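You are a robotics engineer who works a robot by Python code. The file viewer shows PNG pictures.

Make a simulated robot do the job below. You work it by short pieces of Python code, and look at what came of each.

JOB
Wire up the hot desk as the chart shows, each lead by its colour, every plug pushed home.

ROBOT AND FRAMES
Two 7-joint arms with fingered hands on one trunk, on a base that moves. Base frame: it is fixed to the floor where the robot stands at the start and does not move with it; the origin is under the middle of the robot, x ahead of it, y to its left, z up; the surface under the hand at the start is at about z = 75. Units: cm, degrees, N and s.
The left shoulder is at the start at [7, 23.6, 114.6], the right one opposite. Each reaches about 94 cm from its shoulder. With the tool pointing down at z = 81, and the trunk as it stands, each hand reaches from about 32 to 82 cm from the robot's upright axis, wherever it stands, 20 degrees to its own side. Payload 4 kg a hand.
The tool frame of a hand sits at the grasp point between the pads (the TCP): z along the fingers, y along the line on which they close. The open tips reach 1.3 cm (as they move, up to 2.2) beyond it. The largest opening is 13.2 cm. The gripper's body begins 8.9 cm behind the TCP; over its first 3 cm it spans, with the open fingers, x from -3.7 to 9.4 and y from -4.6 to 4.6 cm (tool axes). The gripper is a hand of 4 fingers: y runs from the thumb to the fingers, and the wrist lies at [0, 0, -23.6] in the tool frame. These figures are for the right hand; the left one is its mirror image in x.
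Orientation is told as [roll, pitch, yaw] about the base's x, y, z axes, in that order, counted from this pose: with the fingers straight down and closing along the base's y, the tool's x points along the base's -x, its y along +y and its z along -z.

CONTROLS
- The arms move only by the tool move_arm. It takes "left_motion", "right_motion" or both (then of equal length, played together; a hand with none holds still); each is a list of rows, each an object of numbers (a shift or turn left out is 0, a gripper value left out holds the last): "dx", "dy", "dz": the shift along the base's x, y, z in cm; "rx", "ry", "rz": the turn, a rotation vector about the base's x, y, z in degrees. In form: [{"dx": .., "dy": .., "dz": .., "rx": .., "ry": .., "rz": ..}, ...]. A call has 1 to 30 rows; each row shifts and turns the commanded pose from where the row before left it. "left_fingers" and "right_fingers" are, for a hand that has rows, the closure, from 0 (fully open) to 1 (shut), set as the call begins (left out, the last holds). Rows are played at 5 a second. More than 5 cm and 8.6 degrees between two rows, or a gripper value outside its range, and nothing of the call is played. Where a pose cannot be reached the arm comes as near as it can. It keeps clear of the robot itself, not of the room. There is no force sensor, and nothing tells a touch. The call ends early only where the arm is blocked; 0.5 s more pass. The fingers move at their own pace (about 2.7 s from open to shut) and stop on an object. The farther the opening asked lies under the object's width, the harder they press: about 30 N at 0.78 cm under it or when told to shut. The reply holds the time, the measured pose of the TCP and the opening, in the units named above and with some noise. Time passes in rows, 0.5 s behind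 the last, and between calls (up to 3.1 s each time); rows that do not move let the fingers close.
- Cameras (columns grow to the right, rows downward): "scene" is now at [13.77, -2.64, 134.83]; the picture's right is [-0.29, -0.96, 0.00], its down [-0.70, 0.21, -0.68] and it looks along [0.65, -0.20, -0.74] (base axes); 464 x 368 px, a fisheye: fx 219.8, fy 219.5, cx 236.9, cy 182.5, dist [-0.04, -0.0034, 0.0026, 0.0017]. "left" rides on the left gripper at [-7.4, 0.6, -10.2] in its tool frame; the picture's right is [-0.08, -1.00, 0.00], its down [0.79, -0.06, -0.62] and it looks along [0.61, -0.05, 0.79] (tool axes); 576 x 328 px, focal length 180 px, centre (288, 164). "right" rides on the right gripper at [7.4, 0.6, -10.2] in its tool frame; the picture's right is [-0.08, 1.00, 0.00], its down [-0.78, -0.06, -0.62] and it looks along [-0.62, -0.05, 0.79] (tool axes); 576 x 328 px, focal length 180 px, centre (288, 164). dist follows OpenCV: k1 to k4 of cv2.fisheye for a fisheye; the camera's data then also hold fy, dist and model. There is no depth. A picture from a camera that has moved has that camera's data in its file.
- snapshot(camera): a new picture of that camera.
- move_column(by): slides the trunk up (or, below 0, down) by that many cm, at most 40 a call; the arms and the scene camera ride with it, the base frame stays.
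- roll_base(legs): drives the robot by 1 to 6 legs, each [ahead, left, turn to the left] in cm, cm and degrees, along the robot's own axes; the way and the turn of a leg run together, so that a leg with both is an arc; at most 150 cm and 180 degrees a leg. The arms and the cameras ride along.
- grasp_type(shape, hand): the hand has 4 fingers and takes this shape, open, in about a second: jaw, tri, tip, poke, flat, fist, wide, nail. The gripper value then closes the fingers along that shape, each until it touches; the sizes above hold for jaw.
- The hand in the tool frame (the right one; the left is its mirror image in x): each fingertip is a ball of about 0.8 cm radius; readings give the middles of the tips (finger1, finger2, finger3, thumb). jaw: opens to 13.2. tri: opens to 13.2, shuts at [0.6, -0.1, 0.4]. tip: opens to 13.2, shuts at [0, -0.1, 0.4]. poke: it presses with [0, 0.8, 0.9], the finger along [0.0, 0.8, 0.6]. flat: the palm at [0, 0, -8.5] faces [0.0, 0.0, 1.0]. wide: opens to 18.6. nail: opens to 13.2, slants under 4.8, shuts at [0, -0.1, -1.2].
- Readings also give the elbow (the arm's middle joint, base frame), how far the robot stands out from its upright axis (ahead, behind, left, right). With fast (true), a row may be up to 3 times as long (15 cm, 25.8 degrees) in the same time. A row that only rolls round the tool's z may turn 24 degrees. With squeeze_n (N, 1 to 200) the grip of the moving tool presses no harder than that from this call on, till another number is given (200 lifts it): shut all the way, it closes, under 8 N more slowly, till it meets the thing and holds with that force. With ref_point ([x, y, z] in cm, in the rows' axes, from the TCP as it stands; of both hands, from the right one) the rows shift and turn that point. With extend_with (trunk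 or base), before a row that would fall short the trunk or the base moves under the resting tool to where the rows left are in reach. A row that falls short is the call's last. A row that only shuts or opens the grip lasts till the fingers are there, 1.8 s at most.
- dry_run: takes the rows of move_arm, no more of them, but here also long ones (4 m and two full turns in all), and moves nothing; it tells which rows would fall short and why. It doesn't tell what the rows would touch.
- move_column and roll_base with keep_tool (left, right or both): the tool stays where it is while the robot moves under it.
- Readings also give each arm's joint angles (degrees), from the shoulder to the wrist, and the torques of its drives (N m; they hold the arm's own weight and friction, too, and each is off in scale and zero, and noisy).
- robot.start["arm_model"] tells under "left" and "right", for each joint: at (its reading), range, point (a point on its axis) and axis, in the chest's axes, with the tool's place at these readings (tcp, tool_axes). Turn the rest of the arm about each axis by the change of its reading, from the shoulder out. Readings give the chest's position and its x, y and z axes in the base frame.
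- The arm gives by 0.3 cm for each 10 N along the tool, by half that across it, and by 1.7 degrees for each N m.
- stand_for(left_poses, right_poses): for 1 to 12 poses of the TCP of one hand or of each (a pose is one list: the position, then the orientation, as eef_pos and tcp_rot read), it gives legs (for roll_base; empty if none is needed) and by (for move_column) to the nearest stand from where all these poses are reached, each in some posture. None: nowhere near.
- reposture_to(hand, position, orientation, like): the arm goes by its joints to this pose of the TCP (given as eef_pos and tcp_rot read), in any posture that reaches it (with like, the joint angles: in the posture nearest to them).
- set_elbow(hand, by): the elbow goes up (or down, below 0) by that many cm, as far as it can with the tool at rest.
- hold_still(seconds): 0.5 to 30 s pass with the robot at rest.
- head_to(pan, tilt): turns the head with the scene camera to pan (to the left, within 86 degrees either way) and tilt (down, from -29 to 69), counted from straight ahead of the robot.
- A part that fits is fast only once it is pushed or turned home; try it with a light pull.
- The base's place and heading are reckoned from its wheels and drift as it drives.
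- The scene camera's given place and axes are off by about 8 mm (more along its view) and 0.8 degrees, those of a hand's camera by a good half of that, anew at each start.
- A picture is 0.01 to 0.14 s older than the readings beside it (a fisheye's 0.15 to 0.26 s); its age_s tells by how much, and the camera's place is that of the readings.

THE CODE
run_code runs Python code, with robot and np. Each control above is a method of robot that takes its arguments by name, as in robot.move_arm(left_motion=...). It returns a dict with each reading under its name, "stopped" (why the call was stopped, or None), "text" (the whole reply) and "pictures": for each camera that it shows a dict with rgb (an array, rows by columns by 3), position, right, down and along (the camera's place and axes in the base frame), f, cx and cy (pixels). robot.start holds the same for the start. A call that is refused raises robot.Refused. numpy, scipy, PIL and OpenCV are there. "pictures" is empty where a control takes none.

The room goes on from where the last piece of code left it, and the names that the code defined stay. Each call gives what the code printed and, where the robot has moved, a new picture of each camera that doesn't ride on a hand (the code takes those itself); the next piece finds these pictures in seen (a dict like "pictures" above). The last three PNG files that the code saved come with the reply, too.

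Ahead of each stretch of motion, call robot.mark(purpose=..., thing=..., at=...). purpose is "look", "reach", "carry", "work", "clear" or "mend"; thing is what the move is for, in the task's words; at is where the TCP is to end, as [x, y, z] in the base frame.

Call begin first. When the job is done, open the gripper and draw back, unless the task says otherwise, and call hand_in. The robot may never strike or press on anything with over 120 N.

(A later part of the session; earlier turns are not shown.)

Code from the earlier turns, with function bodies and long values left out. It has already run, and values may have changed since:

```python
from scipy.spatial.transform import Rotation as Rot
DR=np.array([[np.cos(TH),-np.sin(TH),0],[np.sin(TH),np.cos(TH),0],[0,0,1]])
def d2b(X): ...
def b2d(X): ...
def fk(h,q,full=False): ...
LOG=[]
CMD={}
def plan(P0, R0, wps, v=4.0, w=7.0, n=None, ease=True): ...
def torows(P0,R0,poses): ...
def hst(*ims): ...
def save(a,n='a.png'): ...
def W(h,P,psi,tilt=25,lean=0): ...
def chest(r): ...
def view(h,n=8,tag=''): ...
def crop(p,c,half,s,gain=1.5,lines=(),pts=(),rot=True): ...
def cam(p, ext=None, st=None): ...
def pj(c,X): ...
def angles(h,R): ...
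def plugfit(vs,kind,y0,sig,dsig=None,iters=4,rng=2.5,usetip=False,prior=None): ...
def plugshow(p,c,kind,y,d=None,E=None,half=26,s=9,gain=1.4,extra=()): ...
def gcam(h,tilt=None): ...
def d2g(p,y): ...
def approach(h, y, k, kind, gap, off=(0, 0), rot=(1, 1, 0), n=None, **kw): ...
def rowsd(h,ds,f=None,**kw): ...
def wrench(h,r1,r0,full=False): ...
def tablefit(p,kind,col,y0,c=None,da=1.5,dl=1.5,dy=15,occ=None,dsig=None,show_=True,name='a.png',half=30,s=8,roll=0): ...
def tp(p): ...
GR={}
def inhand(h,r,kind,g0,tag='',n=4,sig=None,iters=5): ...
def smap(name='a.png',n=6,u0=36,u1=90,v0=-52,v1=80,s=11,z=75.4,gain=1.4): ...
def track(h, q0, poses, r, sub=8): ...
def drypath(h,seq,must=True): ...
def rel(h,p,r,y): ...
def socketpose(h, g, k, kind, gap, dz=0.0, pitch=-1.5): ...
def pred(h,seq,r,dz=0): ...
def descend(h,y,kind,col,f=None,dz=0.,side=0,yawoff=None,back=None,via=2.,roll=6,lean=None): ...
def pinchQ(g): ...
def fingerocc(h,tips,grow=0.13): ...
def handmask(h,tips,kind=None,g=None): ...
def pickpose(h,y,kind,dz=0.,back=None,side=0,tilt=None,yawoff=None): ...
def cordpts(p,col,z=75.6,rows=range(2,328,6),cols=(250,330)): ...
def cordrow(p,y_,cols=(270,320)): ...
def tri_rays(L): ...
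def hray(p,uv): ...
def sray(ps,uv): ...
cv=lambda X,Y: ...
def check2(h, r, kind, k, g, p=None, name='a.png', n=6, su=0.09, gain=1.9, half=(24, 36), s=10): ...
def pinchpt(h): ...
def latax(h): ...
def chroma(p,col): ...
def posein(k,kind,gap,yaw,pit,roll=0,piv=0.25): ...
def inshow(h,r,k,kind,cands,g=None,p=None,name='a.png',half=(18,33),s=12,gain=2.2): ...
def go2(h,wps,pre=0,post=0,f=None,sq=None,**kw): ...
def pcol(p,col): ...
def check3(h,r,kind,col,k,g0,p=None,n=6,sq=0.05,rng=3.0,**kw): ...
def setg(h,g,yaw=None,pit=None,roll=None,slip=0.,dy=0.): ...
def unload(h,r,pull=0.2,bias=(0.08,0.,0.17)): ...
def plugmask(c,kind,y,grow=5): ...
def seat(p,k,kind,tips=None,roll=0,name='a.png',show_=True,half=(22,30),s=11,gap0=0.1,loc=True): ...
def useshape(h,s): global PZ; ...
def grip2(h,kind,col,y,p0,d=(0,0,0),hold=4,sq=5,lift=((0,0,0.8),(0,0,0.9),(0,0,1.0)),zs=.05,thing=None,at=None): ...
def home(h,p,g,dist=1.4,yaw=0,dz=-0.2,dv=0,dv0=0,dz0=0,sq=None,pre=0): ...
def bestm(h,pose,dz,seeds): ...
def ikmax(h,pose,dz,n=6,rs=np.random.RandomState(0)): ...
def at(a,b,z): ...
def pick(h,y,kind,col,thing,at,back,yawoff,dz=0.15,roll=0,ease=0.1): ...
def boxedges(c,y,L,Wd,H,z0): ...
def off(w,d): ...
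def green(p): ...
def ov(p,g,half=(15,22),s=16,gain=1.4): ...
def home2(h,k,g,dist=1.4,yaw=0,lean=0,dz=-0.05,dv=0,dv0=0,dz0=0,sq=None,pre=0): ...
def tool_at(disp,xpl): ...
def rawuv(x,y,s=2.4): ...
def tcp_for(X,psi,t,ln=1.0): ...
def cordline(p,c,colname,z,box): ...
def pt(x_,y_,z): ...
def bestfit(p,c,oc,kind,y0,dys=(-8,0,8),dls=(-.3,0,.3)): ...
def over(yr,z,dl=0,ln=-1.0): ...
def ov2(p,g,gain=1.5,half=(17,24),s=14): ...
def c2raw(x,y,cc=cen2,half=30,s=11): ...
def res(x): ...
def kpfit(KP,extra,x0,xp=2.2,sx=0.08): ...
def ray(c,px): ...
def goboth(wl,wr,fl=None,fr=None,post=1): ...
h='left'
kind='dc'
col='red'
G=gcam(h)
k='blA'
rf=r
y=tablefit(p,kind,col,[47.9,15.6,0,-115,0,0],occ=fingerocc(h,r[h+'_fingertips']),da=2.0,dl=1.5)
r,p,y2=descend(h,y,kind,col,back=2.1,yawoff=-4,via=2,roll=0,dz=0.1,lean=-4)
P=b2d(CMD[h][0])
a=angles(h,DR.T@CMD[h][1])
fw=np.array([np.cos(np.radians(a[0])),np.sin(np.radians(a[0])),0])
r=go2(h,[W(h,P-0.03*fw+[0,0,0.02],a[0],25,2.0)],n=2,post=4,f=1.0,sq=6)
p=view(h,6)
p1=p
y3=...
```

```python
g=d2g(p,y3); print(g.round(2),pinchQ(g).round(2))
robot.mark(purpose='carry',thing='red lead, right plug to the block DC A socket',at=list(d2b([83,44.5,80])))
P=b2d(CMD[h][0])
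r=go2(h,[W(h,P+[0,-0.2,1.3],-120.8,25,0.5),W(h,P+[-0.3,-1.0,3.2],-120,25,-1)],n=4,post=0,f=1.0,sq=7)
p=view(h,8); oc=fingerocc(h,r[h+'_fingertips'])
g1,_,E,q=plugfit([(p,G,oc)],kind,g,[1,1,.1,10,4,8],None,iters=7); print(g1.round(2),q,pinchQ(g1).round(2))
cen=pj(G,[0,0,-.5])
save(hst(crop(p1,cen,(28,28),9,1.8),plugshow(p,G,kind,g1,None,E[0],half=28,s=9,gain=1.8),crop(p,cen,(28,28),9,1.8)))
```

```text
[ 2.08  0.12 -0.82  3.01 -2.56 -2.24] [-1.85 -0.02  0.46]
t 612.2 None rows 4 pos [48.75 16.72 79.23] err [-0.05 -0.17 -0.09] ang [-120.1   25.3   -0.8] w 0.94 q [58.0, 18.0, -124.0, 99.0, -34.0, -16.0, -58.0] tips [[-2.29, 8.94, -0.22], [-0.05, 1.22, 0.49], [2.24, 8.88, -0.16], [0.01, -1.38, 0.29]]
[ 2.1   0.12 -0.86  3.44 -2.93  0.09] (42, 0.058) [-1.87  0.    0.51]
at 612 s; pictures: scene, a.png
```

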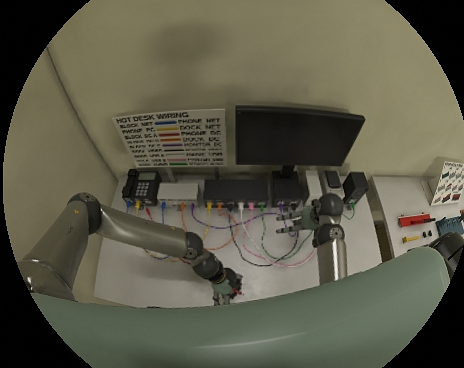

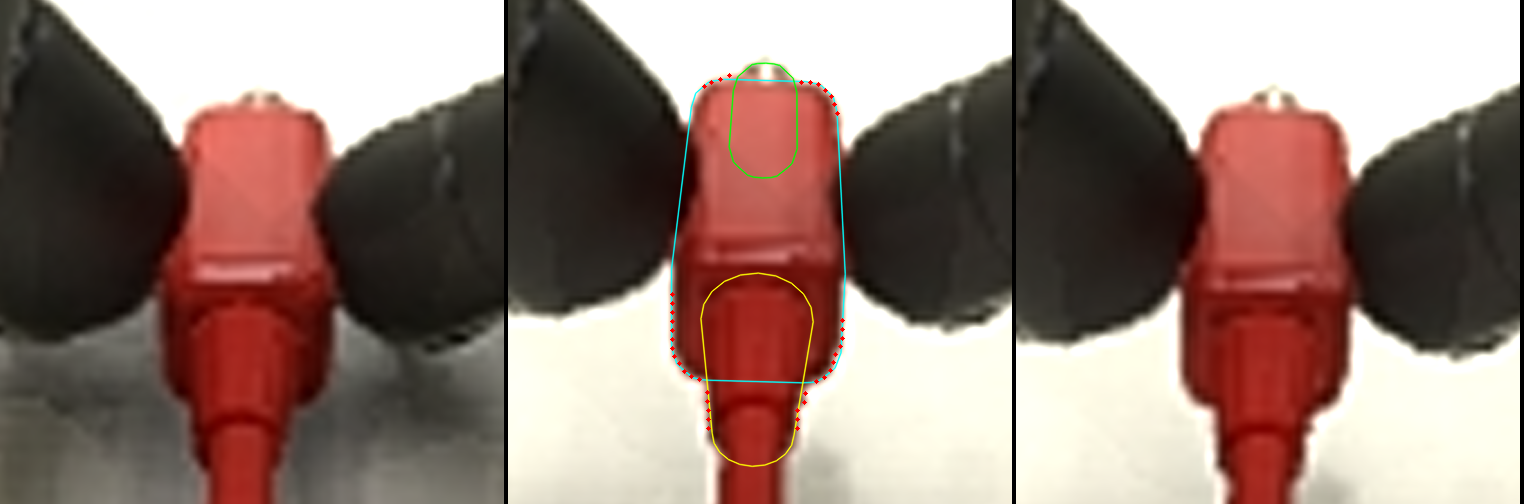

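```python
g=g1.copy(); GR[h]=pinchQ(g); r0=LOG[-1]
print('right elbow',b2d(r['right_elbow']).round(0) if 'right_elbow' in r else [kk for kk in r if 'elbow' in kk])
c_,A_=chest(r)
pts=fk('right',r['right_joint angles'],True)[2]; print(np.array([b2d(c_+A_@x) for x in pts]).round(0))
for tgt in ([46,3,80.5],[45,-4,80.5],[44,-10,80.5],[42,-12,80.5]):
    wps=[W(h,tgt,-105,25,-1)]; seq=plan(*CMD[h],wps); pred(h,seq[-1:],r0)
    q_=track(h,r[h+'_joint angles'],seq,r)[-1][0]; print(np.array([b2d(c_+A_@x) for x in fk(h,q_,True)[2][[3,5]]]).round(0).tolist())
    print(robot.dry_run(left_motion=torows(*CMD[h],seq))['text'][:300].split('\n')[0])
```

```text
right elbow [ 30.  -6. 109.]
[[ 37.   0. 143.]
 [ 38.  -7. 143.]
 [ 35.  -7. 133.]
 [ 30.  -7. 109.]
 [ 58.  -8. 111.]
 [ 66.  -8. 112.]
 [ 67.  -8. 107.]]
   [46.  3. 80.] [  48.    3. -117.   94.  -37.  -29.  -39.] err 0.0 margin 26.0 elbow [ 56.  42. 118.]
[[56.0, 42.0, 118.0], [49.0, 13.0, 102.0]]
every row is in reach
   [45. -4. 80.] [  45.   -8. -116.   84.  -40.  -29.  -37.] err 0.0 margin 15.0 elbow [ 55.  36. 118.]
[[55.0, 36.0, 118.0], [48.0, 6.0, 102.0]]
every row is in reach
   [ 44. -10.  80.] [  41.  -17. -116.   73.  -41.  -28.  -37.] err 0.0 margin 6.0 elbow [ 53.  30. 117.]
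[[53.0, 30.0, 117.0], [47.0, -0.0, 102.0]]
left hand would fall short: row 8, 9 (row 8: the arm would meet the robot's body; short by 0.7 cm and 0.0 degrees; the last pose is in reach with the trunk moved by -70.0 cm; with extend_with the robot looks for a place from which the rows are in reach)
   [ 42. -12.  80.] [  39.  -20. -116.   70.  -41.  -29.  -36.] err 0.0 margin 3.0 elbow [ 52.  28. 117.]
[[52.0, 28.0, 117.0], [45.0, -2.0, 102.0]]
left hand would fall short: row 8, 9 (row 8: the arm would meet the robot's body; short by 2.9 cm and 2.0 degrees; the last pose is in reach with the trunk moved by -70.0 cm; with extend_with the robot looks for a place from which the rows are in reach)
at 612 s; pictures: scene
```

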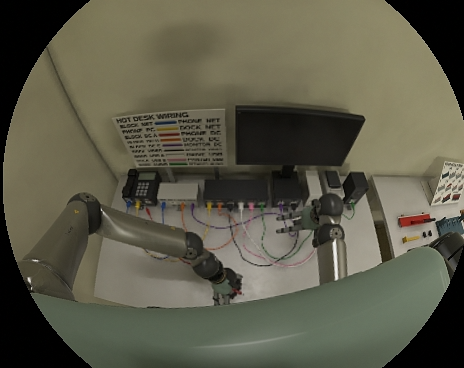

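```python
robot.mark(purpose='mend',thing='red lead: draw its fallen plug out from under the phone',at=list(d2b([43.5,4.5,80])))
wps=[W(h,[43.5,4.5,80.0],-116,25,-1)]; seq=plan(*CMD[h],wps,v=2.5); drypath(h,seq)
r=go2(h,wps,v=2.5,post=1)
p,g1,E=inhand(h,r,kind,g,n=6,sig=0.1)
save(hst(plugshow(p,G,kind,g1,None,E,half=28,s=9,gain=1.5),crop(p,cen,(28,28),9,1.5)))
smap('b.png',u0=40,u1=92,v0=0,v1=80,s=16)
```

```text
every row is in reach
t 614.7 None rows 8 pos [43.4   4.41 80.02] err [-0.1  -0.09  0.02] ang [-116.1   25.2   -1. ] w 0.94 q [50.0, 2.0, -120.0, 94.0, -38.0, -26.0, -46.0] tips [[-2.29, 8.94, -0.22], [-0.05, 1.22, 0.49], [2.24, 8.88, -0.16], [0.01, -1.38, 0.29]]
   in hand [ 2.14  0.1  -0.86  2.82 -4.19  2.24] slip [ 0.03 -0.04] bias 0.04 45 0.09
at 615 s; pictures: scene, a.png, b.png
```

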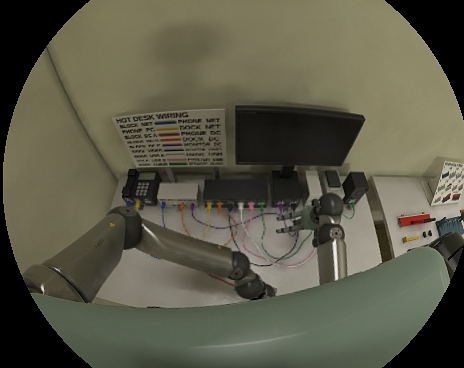

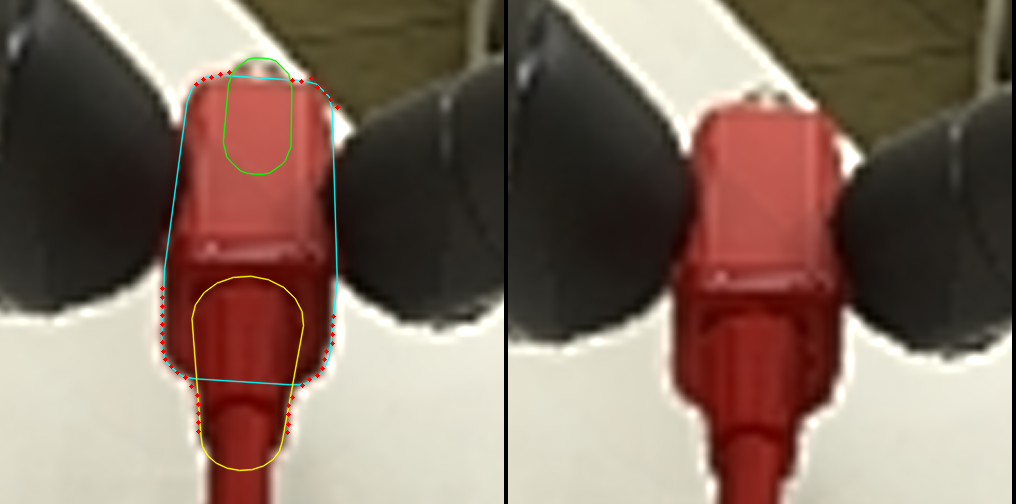

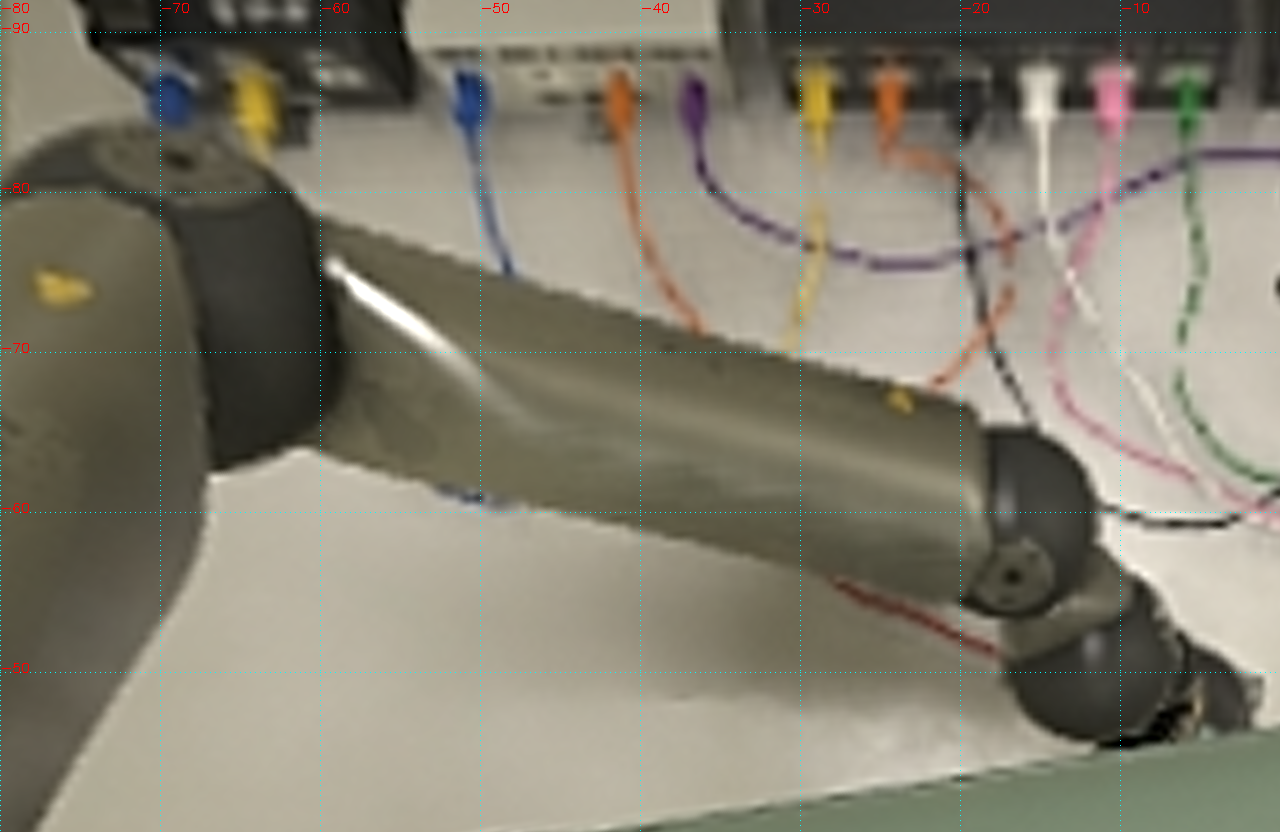

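```python
robot.mark(purpose='carry',thing='red lead, right plug to the block DC A socket',at=list(d2b([83,44.5,80])))
g=(g+g1)/2; g[5]=0
P,psi,tl=socketpose(h,g,k,kind,3.2,dz=0.7,pitch=g[4]); print(P,psi,tl)
wps=[W(h,[51,6,83.5],-78,25,-1),W(h,[60,15,86],-32,25,-1),W(h,[70,33,84.5],-6,25,-2),W(h,P,psi,tl,-2)]
seq=plan(*CMD[h],wps,v=3.7); drypath(h,seq); pred(h,seq[1::4],r)
r=go2(h,wps,v=3.7,post=1); rf=r
p,g,y=check3(h,r,kind,col,k,g,sq=0.05)
smap('b.png',u0=40,u1=92,v0=0,v1=80,s=16)
```

```text
[79.03894496 44.52735225 80.86490094] -3.129455284006289 24.43727757228781
every row is in reach
   [45.  4. 81.] [  50.    5. -118.   96.  -37.  -29.  -40.] err 0.0 margin 28.0 elbow [ 56.  43. 119.]
   [50.  6. 83.] [  47.   12. -112.  103.  -35.  -41.  -23.] err 0.0 margin 35.0 elbow [ 55.  47. 118.]
   [56. 10. 85.] [  44.   19. -105.  108.  -33.  -54.   -7.] err 0.0 margin 36.0 elbow [ 52.  51. 118.]
   [61. 17. 86.] [ 41.  26. -97. 110. -33. -61.   7.] err 0.0 margin 34.0 elbow [ 50.  55. 118.]
   [68. 30. 85.] [ 42.  40. -91. 108. -30. -54.  13.] err 0.0 margin 36.0 elbow [ 47.  62. 121.]
   [76. 41. 82.] [ 45.  44. -88.  92. -29. -37.   9.] err 0.0 margin 52.0 elbow [ 47.  64. 124.]
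t 620.8 None rows 25 pos [79.14 44.38 81.  ] err [ 0.11 -0.15  0.14] ang [-3.1 24.5 -1.7] w 1.09 q [45.0, 43.0, -86.0, 85.0, -29.0, -33.0, 6.0] tips [[-2.29, 8.94, -0.22], [-0.05, 1.22, 0.49], [2.24, 8.88, -0.16], [0.01, -1.38, 0.29]]
   in hand [ 2.12  0.08 -0.78  2.72 -5.24 -0.28] slip [0.01 0.01] bias 0.2 45 0.09
   sock3 blA cam shift [-0.    0.1   0.03] [101. -15. -89.] res 4.4 hole px 30
   gap 4.19 tip [-3.19 -0.1   0.99] rear(v,z) [-0.08  0.89] ypr [-0.4 -1.7 -2. ]
at 621 s; pictures: scene, a.png, b.png
```

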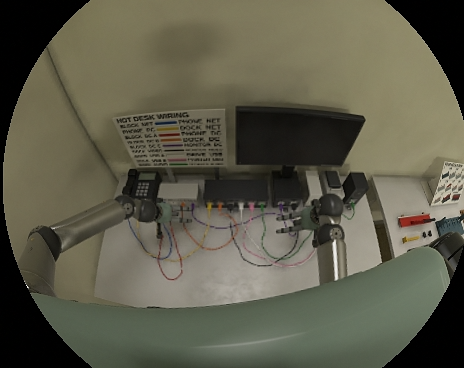

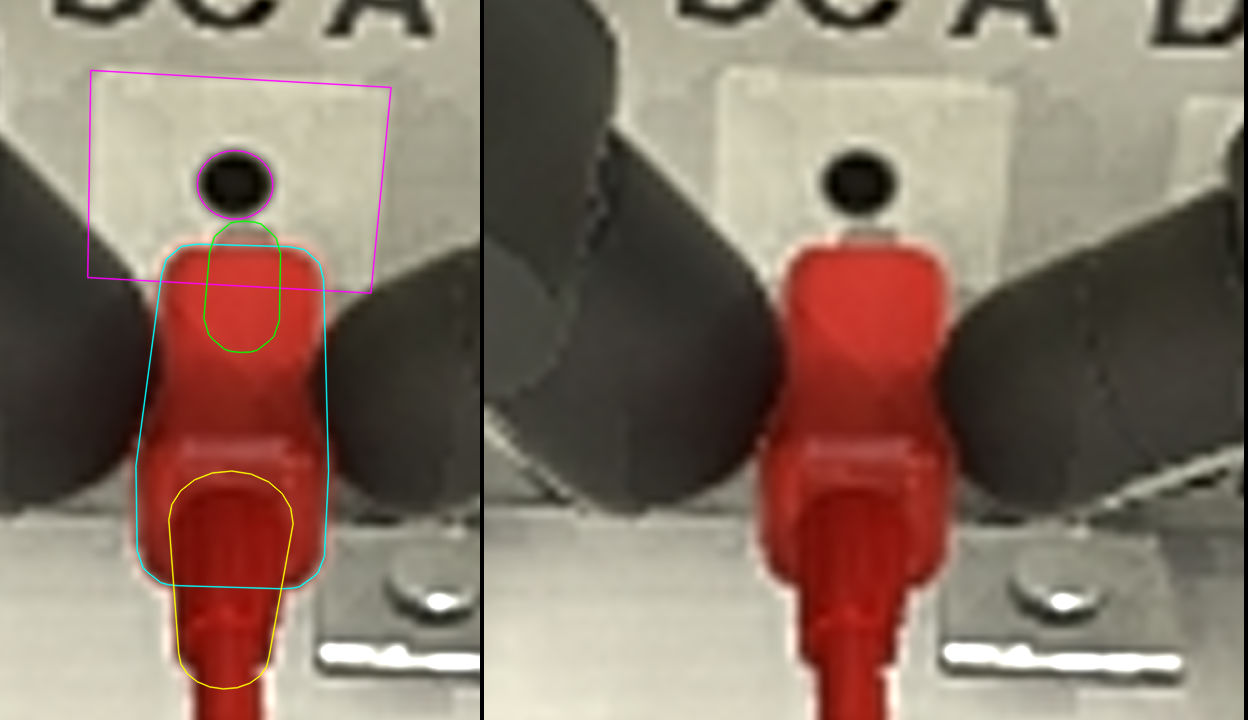

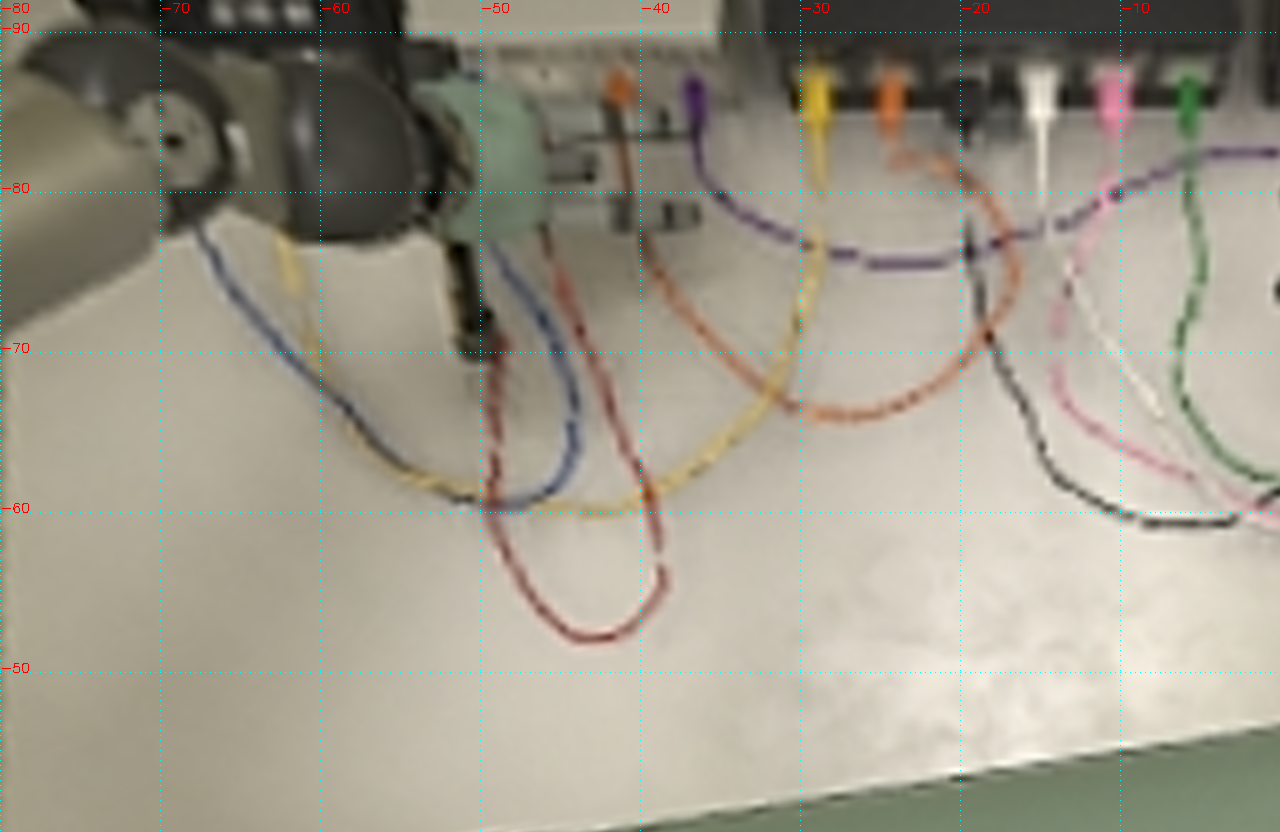

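```python
b=approach(h,y,k,kind,0.6,off=(0,0.24),rot=(0,0.7,0))
r=go2(h,[b],n=3,post=1); F=wrench(h,r,rf)
p,g,y=check3(h,r,kind,col,k,g,sq=0.05); tp(p)
save(crop(p,pj(G,[0,0,-.5]),(130,70),5,1.5),'b.png')
```

```text
t 621.9 None rows 4 pos [81.65 44.59 80.18] err [ 0.01 -0.04  0.  ] ang [-3.1 23.5 -1.9] w 1.09 q [47.0, 39.0, -86.0, 78.0, -31.0, -29.0, 6.0] tips [[-2.29, 8.94, -0.22], [-0.05, 1.22, 0.49], [2.24, 8.88, -0.16], [0.01, -1.38, 0.29]]
   push force (desk) [ 0.7 -0.2  0.7] res [ 1.41 -0.22 -0.49 -0.57 -0.1   0.15 -0.05]
   in hand [ 2.11  0.07 -0.78  2.59 -5.6  -0.4 ] slip [-0.01 -0.  ] bias 0.26 46 0.08
   sock3 blA cam shift [-0.01  0.14 -0.1 ] [ 75. -10. -39.] res 4.6 hole px 4
   gap 1.51 tip [-0.51  0.06  0.12] rear(v,z) [0.09 0.07] ypr [-0.6 -1.  -2.2]
   tool [81.76 44.52 80.32] [-3.2 23.5 -2. ] cmd [81.65 44.63 80.18]
at 622 s; pictures: scene, a.png, b.png
```

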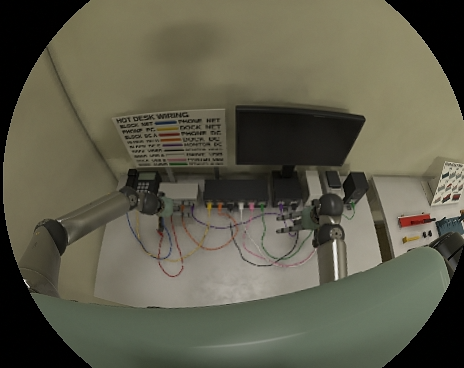

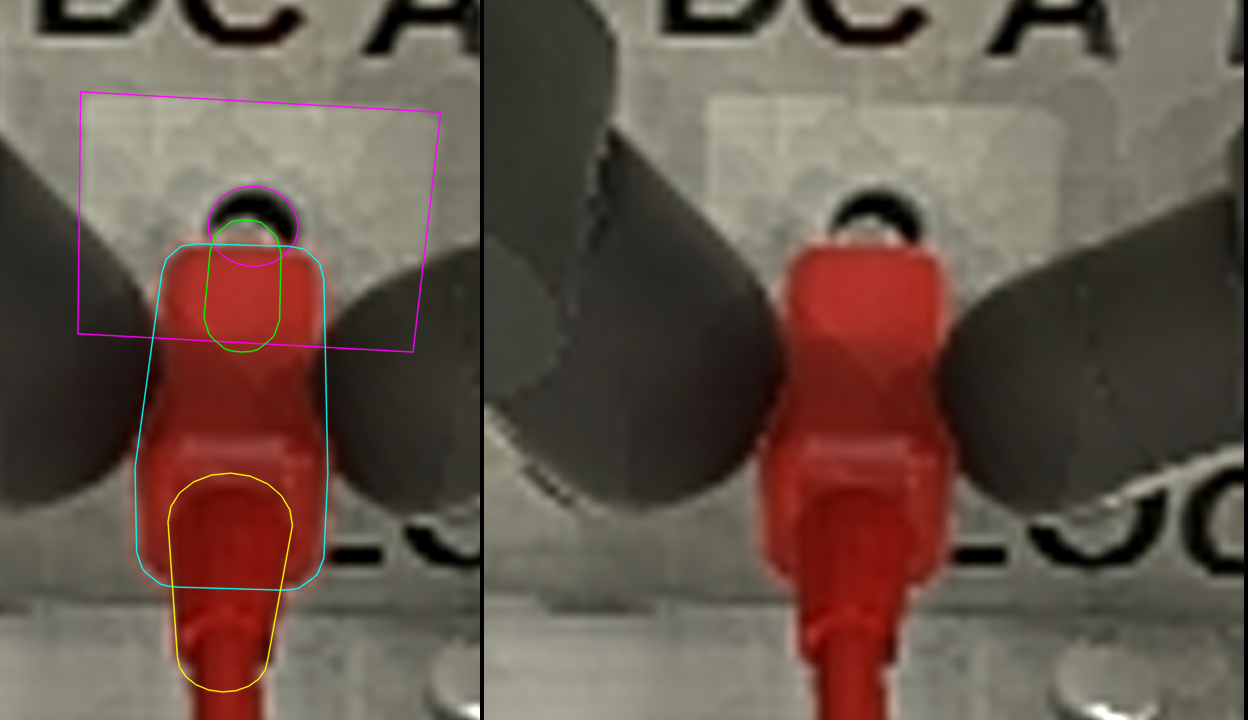

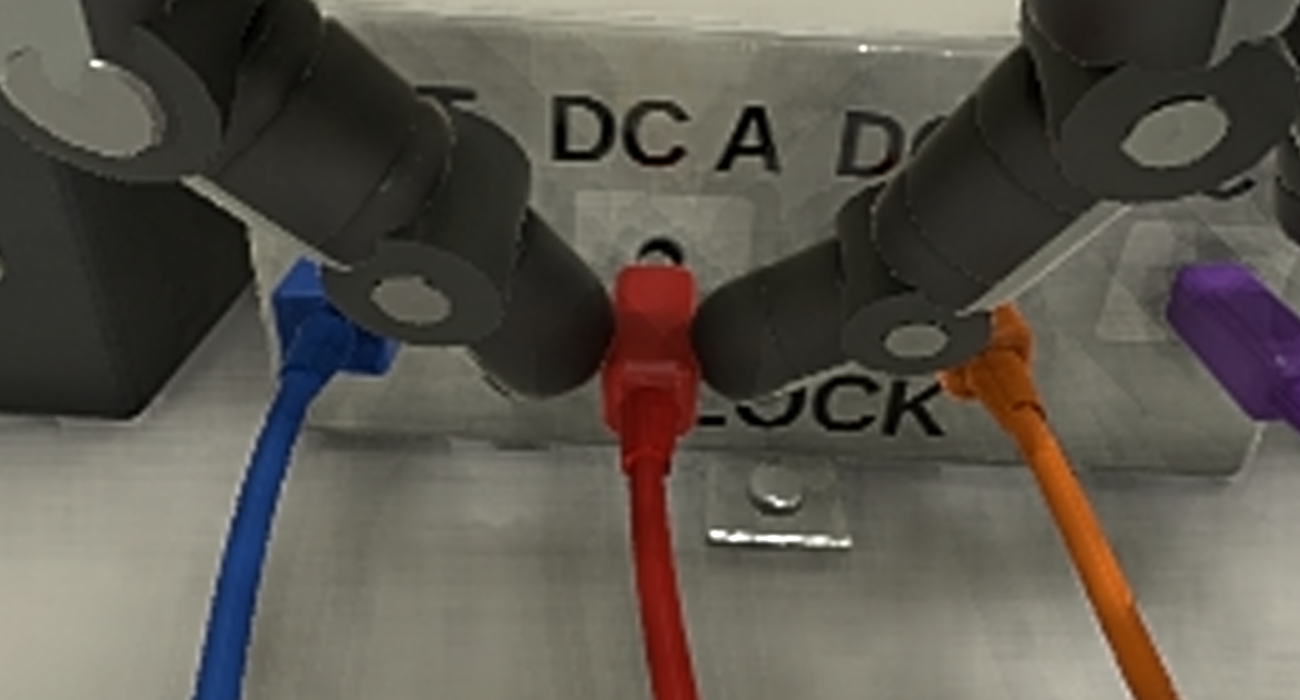

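```python
robot.mark(purpose='work',thing='red plug into the block DC A socket',at=list(d2b([83.3,44.6,80.1])))
r=rowsd(h,[(0.2,-0.06,0),(0.25,0,-0.02),(0.22,0,-0.06),(0.18,0,-0.02),(0,0,0)],f=1.0,squeeze_n=12); F=wrench(h,r,rf)
p,g,y=check3(h,r,kind,col,k,g,sq=0.05); tp(p)
```

```text
t 623.1 None pos [82.47 44.37 80.13] err [-0.02 -0.2   0.05] ang [-3.2 23.3 -2. ] w 1.01 tips [[-2.25, 8.12, 0.19], [-0.05, 1.22, 0.49], [2.35, 8.22, 0.17], [0.08, -1.32, 0.25]] tq [19.91, 2.39, 9.44, 5.26, 1.66, 0.1, 0.16]
   push force (desk) [ 2.7 -0.4  0.2] res [ 2.17 -0.65 -1.13 -0.76 -0.14  0.16  0.  ]
   in hand [ 2.08  0.12 -0.82  3.94 -4.81  1.27] slip [-0.03 -0.02] bias 0.4 44 0.07
   sock3 blA cam shift [0.   0.09 0.01] [   66.    -4. -1972.] res 5.3 hole px 0
   gap 0.93 tip [ 0.07 -0.   -0.01] rear(v,z) [-0.05 -0.02] ypr [ 0.7 -0.1 -0.3]
   tool [82.36 44.44 80.13] [-3.2 23.4 -1.9] cmd [82.5  44.57 80.08]
at 623 s; pictures: scene, a.png
```

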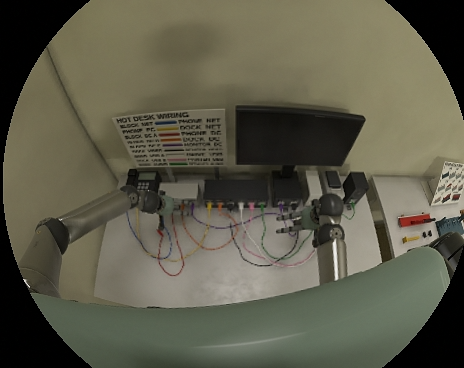

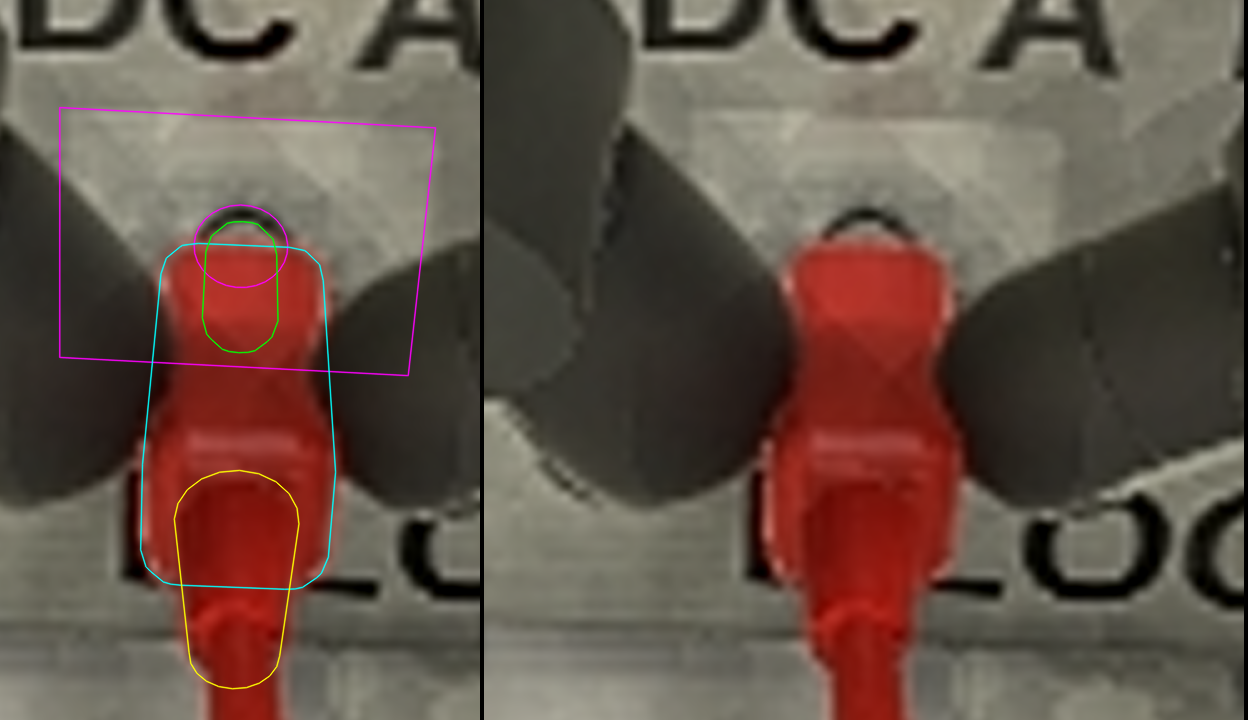

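```python
r,g=home(h,p,g,dist=1.35,yaw=-4.3,dz=0.03,dv=-0.03,sq=20,pre=1); F=wrench(h,r,rf)
p,c=inshow(h,r,k,kind,[(0.05,0,0,0),(0.35,0,0,0)],g=g,gain=1.5); tp(p)
save(crop(p,pj(G,[0,0,-.5]),(130,70),5,1.6),'b.png')
```

```text
t 624.5 None pos [83.19 44.56 80.2 ] err [-0.65  0.01  0.09] ang [-7.  22.9 -1.8] w 0.86 tips [[-2.21, 7.77, 0.36], [-0.01, 1.1, 0.35], [2.36, 7.82, 0.34], [0.01, -1.21, 0.31]]
   push force (desk) [11.4 -2.6 -0.7] res [ 1.97 -0.53 -1.05 -0.88 -0.12  0.21  0.05]
   sock3 blA cam shift [ 0.   -0.06  0.1 ] [30. 19.  0.] res 4.2 hole px 0
   tips rel. socket [[-4.88, -7.67, -0.01], [-2.07, -1.27, 0.63], [-0.71, -8.17, 1.79], [-1.78, 1.03, 0.6]]
   tool [83.24 44.43 80.  ] [-7.  22.9 -1.9] cmd [83.84 44.55 80.11]
at 625 s; pictures: scene, a.png, b.png
```

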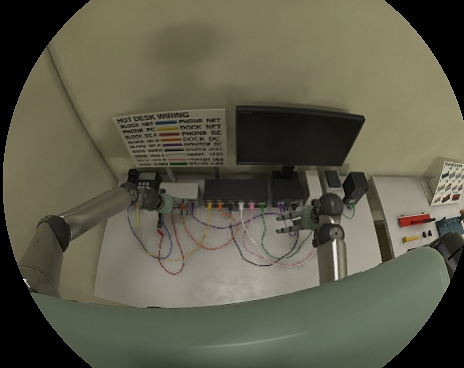

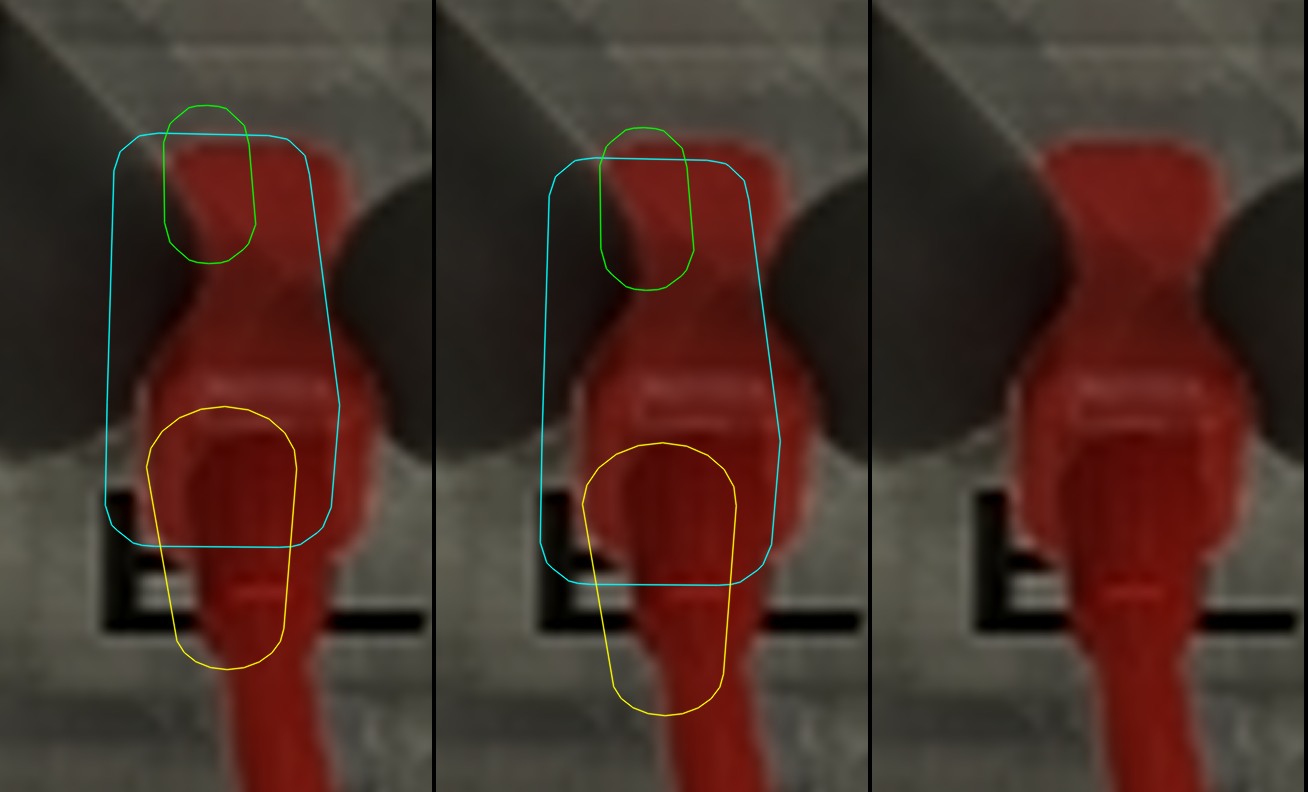

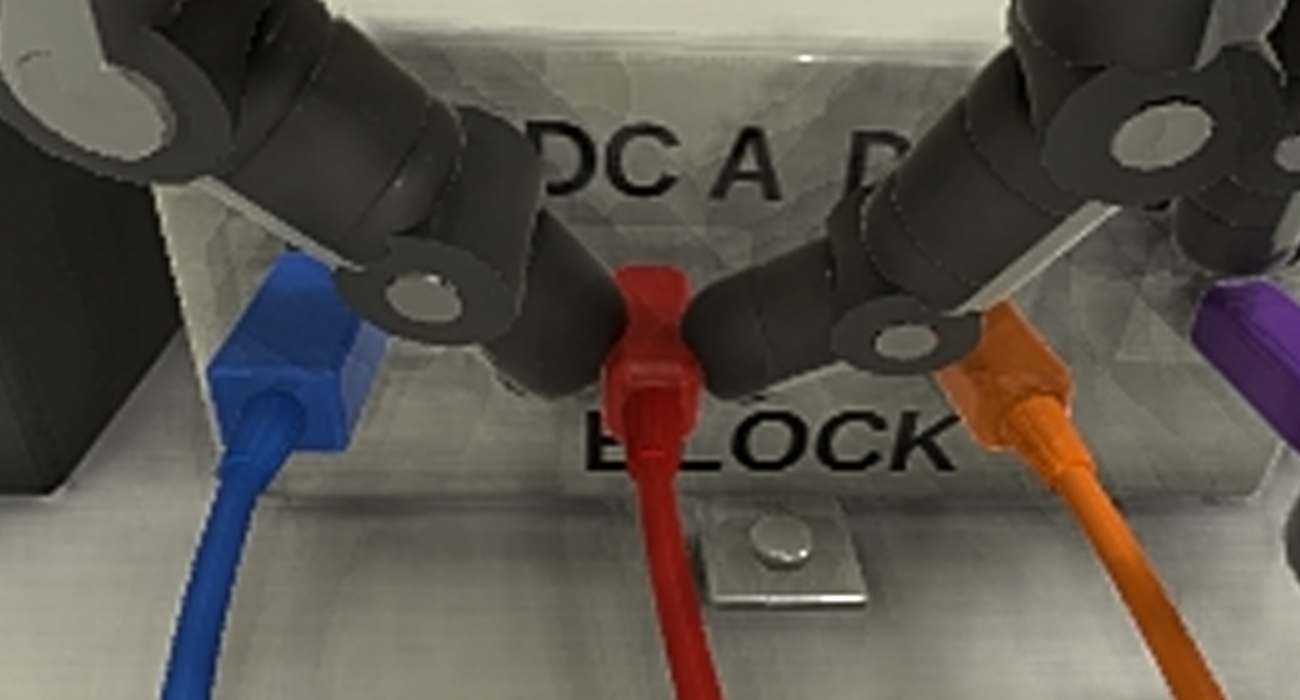

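```python
pb=p
ref=pinchpt(h); P0,R0=CMD[h]; c_=d2b(ref); poses=[]
for a_ in (.5,1,1):
    q_=Rot.from_euler('z',-1.5*a_,degrees=True).as_matrix(); poses.append((c_+q_@(P0-c_)+DR@np.array([0.36*a_,0,0.0]),q_@R0))
r=robot.move_arm(left_motion=torows(P0,R0,poses)); CMD[h]=poses[-1]; LOG.append(r); g=setg(h,g,yaw=g[3]+1.5)
print(b2d(r[h+'_eef_pos']).round(2),r[h+'_grip_width'],r[h+'_fingertips']); F=wrench(h,r,rf)
p,c=inshow(h,r,k,kind,[(0.05,0,0,0)],g=g,gain=1.8,half=(24,33)); tp(p)
cc=pj(G,[0,0,-.5]); save(hst(crop(pb,cc,(45,45),8,2.0),crop(p,cc,(45,45),8,2.0)),'b.png')
```

```text
[83.38 44.47 80.01] 0.94 [[-2.21, 7.77, 0.36], [-0.01, 1.1, 0.35], [2.36, 7.82, 0.34], [0.01, -1.21, 0.31]]
   push force (desk) [16.9 -2.7 -1.8] res [ 2.44 -1.57 -0.81 -1.17 -0.21  0.16 -0.13]
   sock3 blA cam shift [0.   0.09 0.08] [31. 17.  0.] res 3.8 hole px 0
   tips rel. socket [[-5.01, -7.29, -0.05], [-1.97, -0.99, 0.58], [-0.85, -7.93, 1.74], [-1.61, 1.29, 0.55]]
   tool [83.37 44.57 79.97] [-8.9 22.8 -2. ] cmd [84.2  44.56 80.11]
at 625 s; pictures: scene, a.png, b.png
```

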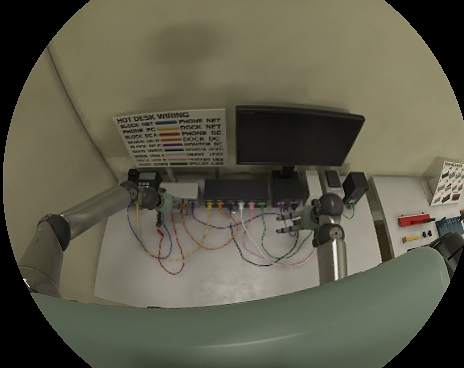

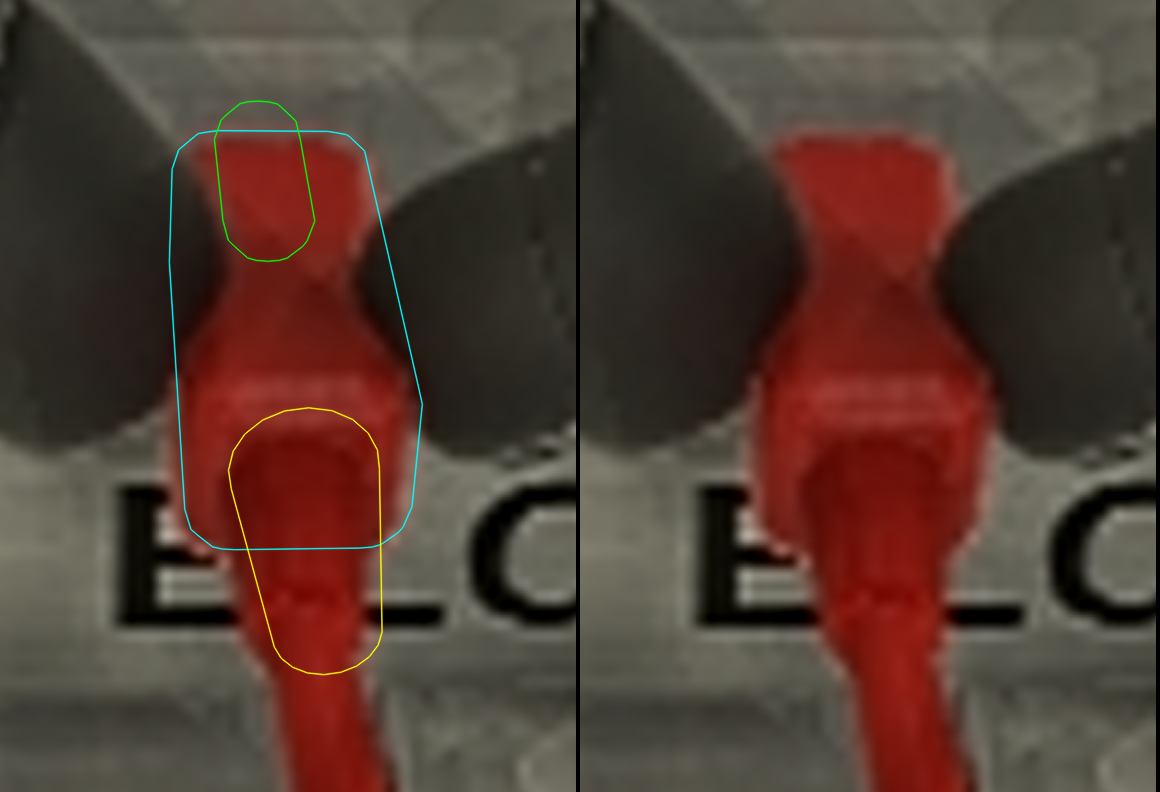

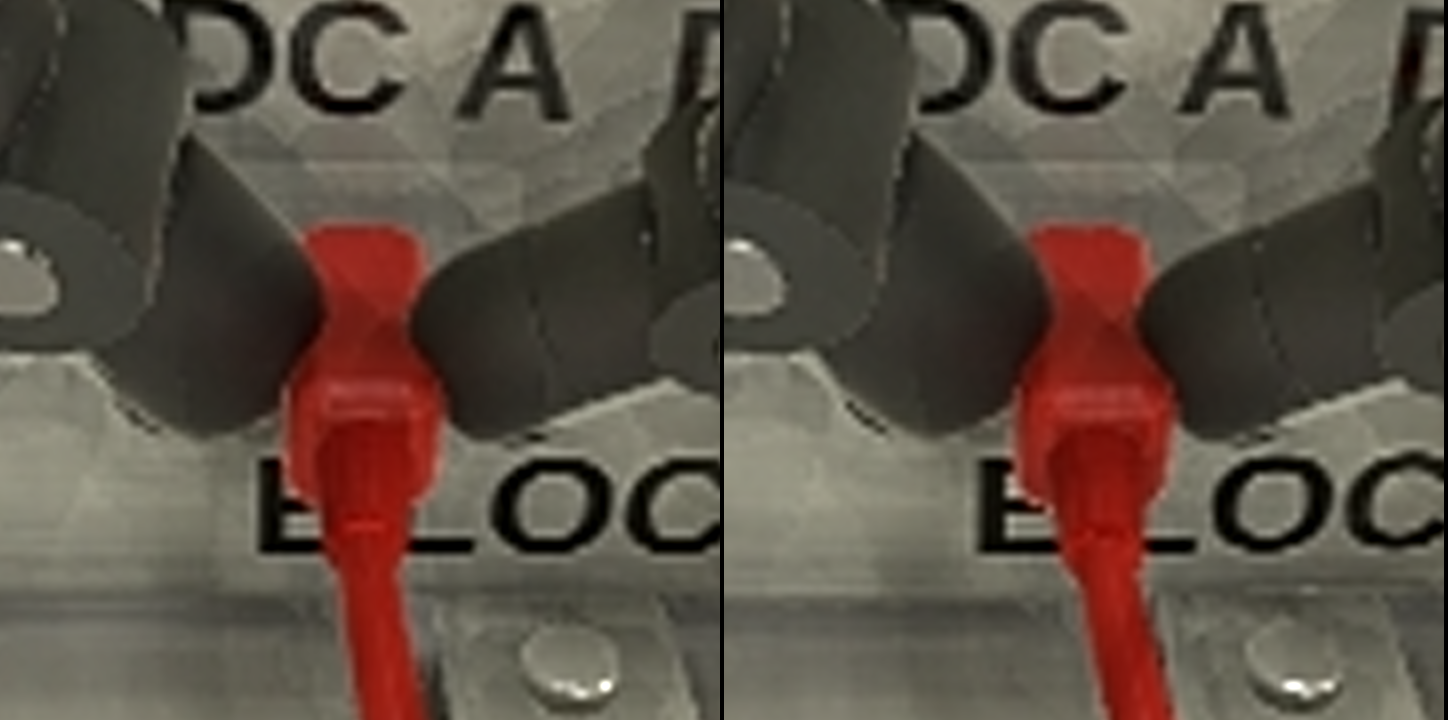

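```python
r=unload(h,r,pull=.25,bias=(0,0,0)); F=wrench(h,r,rf)
P=b2d(CMD[h][0])
robot.mark(purpose='clear',thing='red plug in the block DC A socket',at=list(d2b(P+[-3.2,0.2,4.0])))
r=go2(h,[W(h,P+[-0.8,0,1.7],-8,23,-2),W(h,P+[-3.2,0.2,4.0],-6,24,-1)],pre=2,f=0.81,post=1,v=2.5)
rf=r
p=view(h,10); ys,im=seat(p,k,kind,tips=r[h+'_fingertips'],show_=False)
yo,im2=seat(p,'blB','dc',tips=r[h+'_fingertips'],show_=False)
save(hst(im,im2))
save(crop(p,(287.5,163.5),(288,164),2.6,1.5),'b.png')
```

```text
t 626.0 None pos [83.24 44.4  80.1 ] err [ 0.11 -0.08  0.09] ang [-8.8 23.3 -1.9] w 0.91 tips [[-2.21, 7.77, 0.36], [-0.01, 1.1, 0.35], [2.36, 7.82, 0.34], [0.01, -1.21, 0.31]] tq [19.21, -0.74, 10.55, 7.26, 1.8, 0.97, -0.02]
   push force (desk) [ 2.2 -4.1  1.2] res [ 1.63 -0.86 -0.28 -0.86 -0.15  0.15 -0.18]
t 628.9 None rows 7 pos [79.88 44.35 84.01] err [-0.05 -0.32  0.  ] ang [-6.1 24.4 -1.2] w 2.6 q [48.0, 44.0, -85.0, 88.0, -34.0, -33.0, 7.0] tips [[-2.37, 10.23, -1.2], [-0.08, 1.97, 0.6], [2.29, 10.15, -1.27], [0.04, -2.2, 0.26]]
   sock3 blA cam shift [ 0.02 -0.04 -0.04] [ 90. -10.  -0.] res 6.9 hole px 0
  seated blA gap 0.2 [-0.02 -0.  ] [ 1.   0.  -0.4] (67, 0.228)
   sock3 blB cam shift [0.   0.01 0.14] [165. -93.  -0.] res 3.5 hole px 0
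  seated blB gap 0.09 [-0.01  0.01] [ 3.2  0.7 -4.7] (49, 0.176)
at 629 s; pictures: scene, a.png, b.png
```

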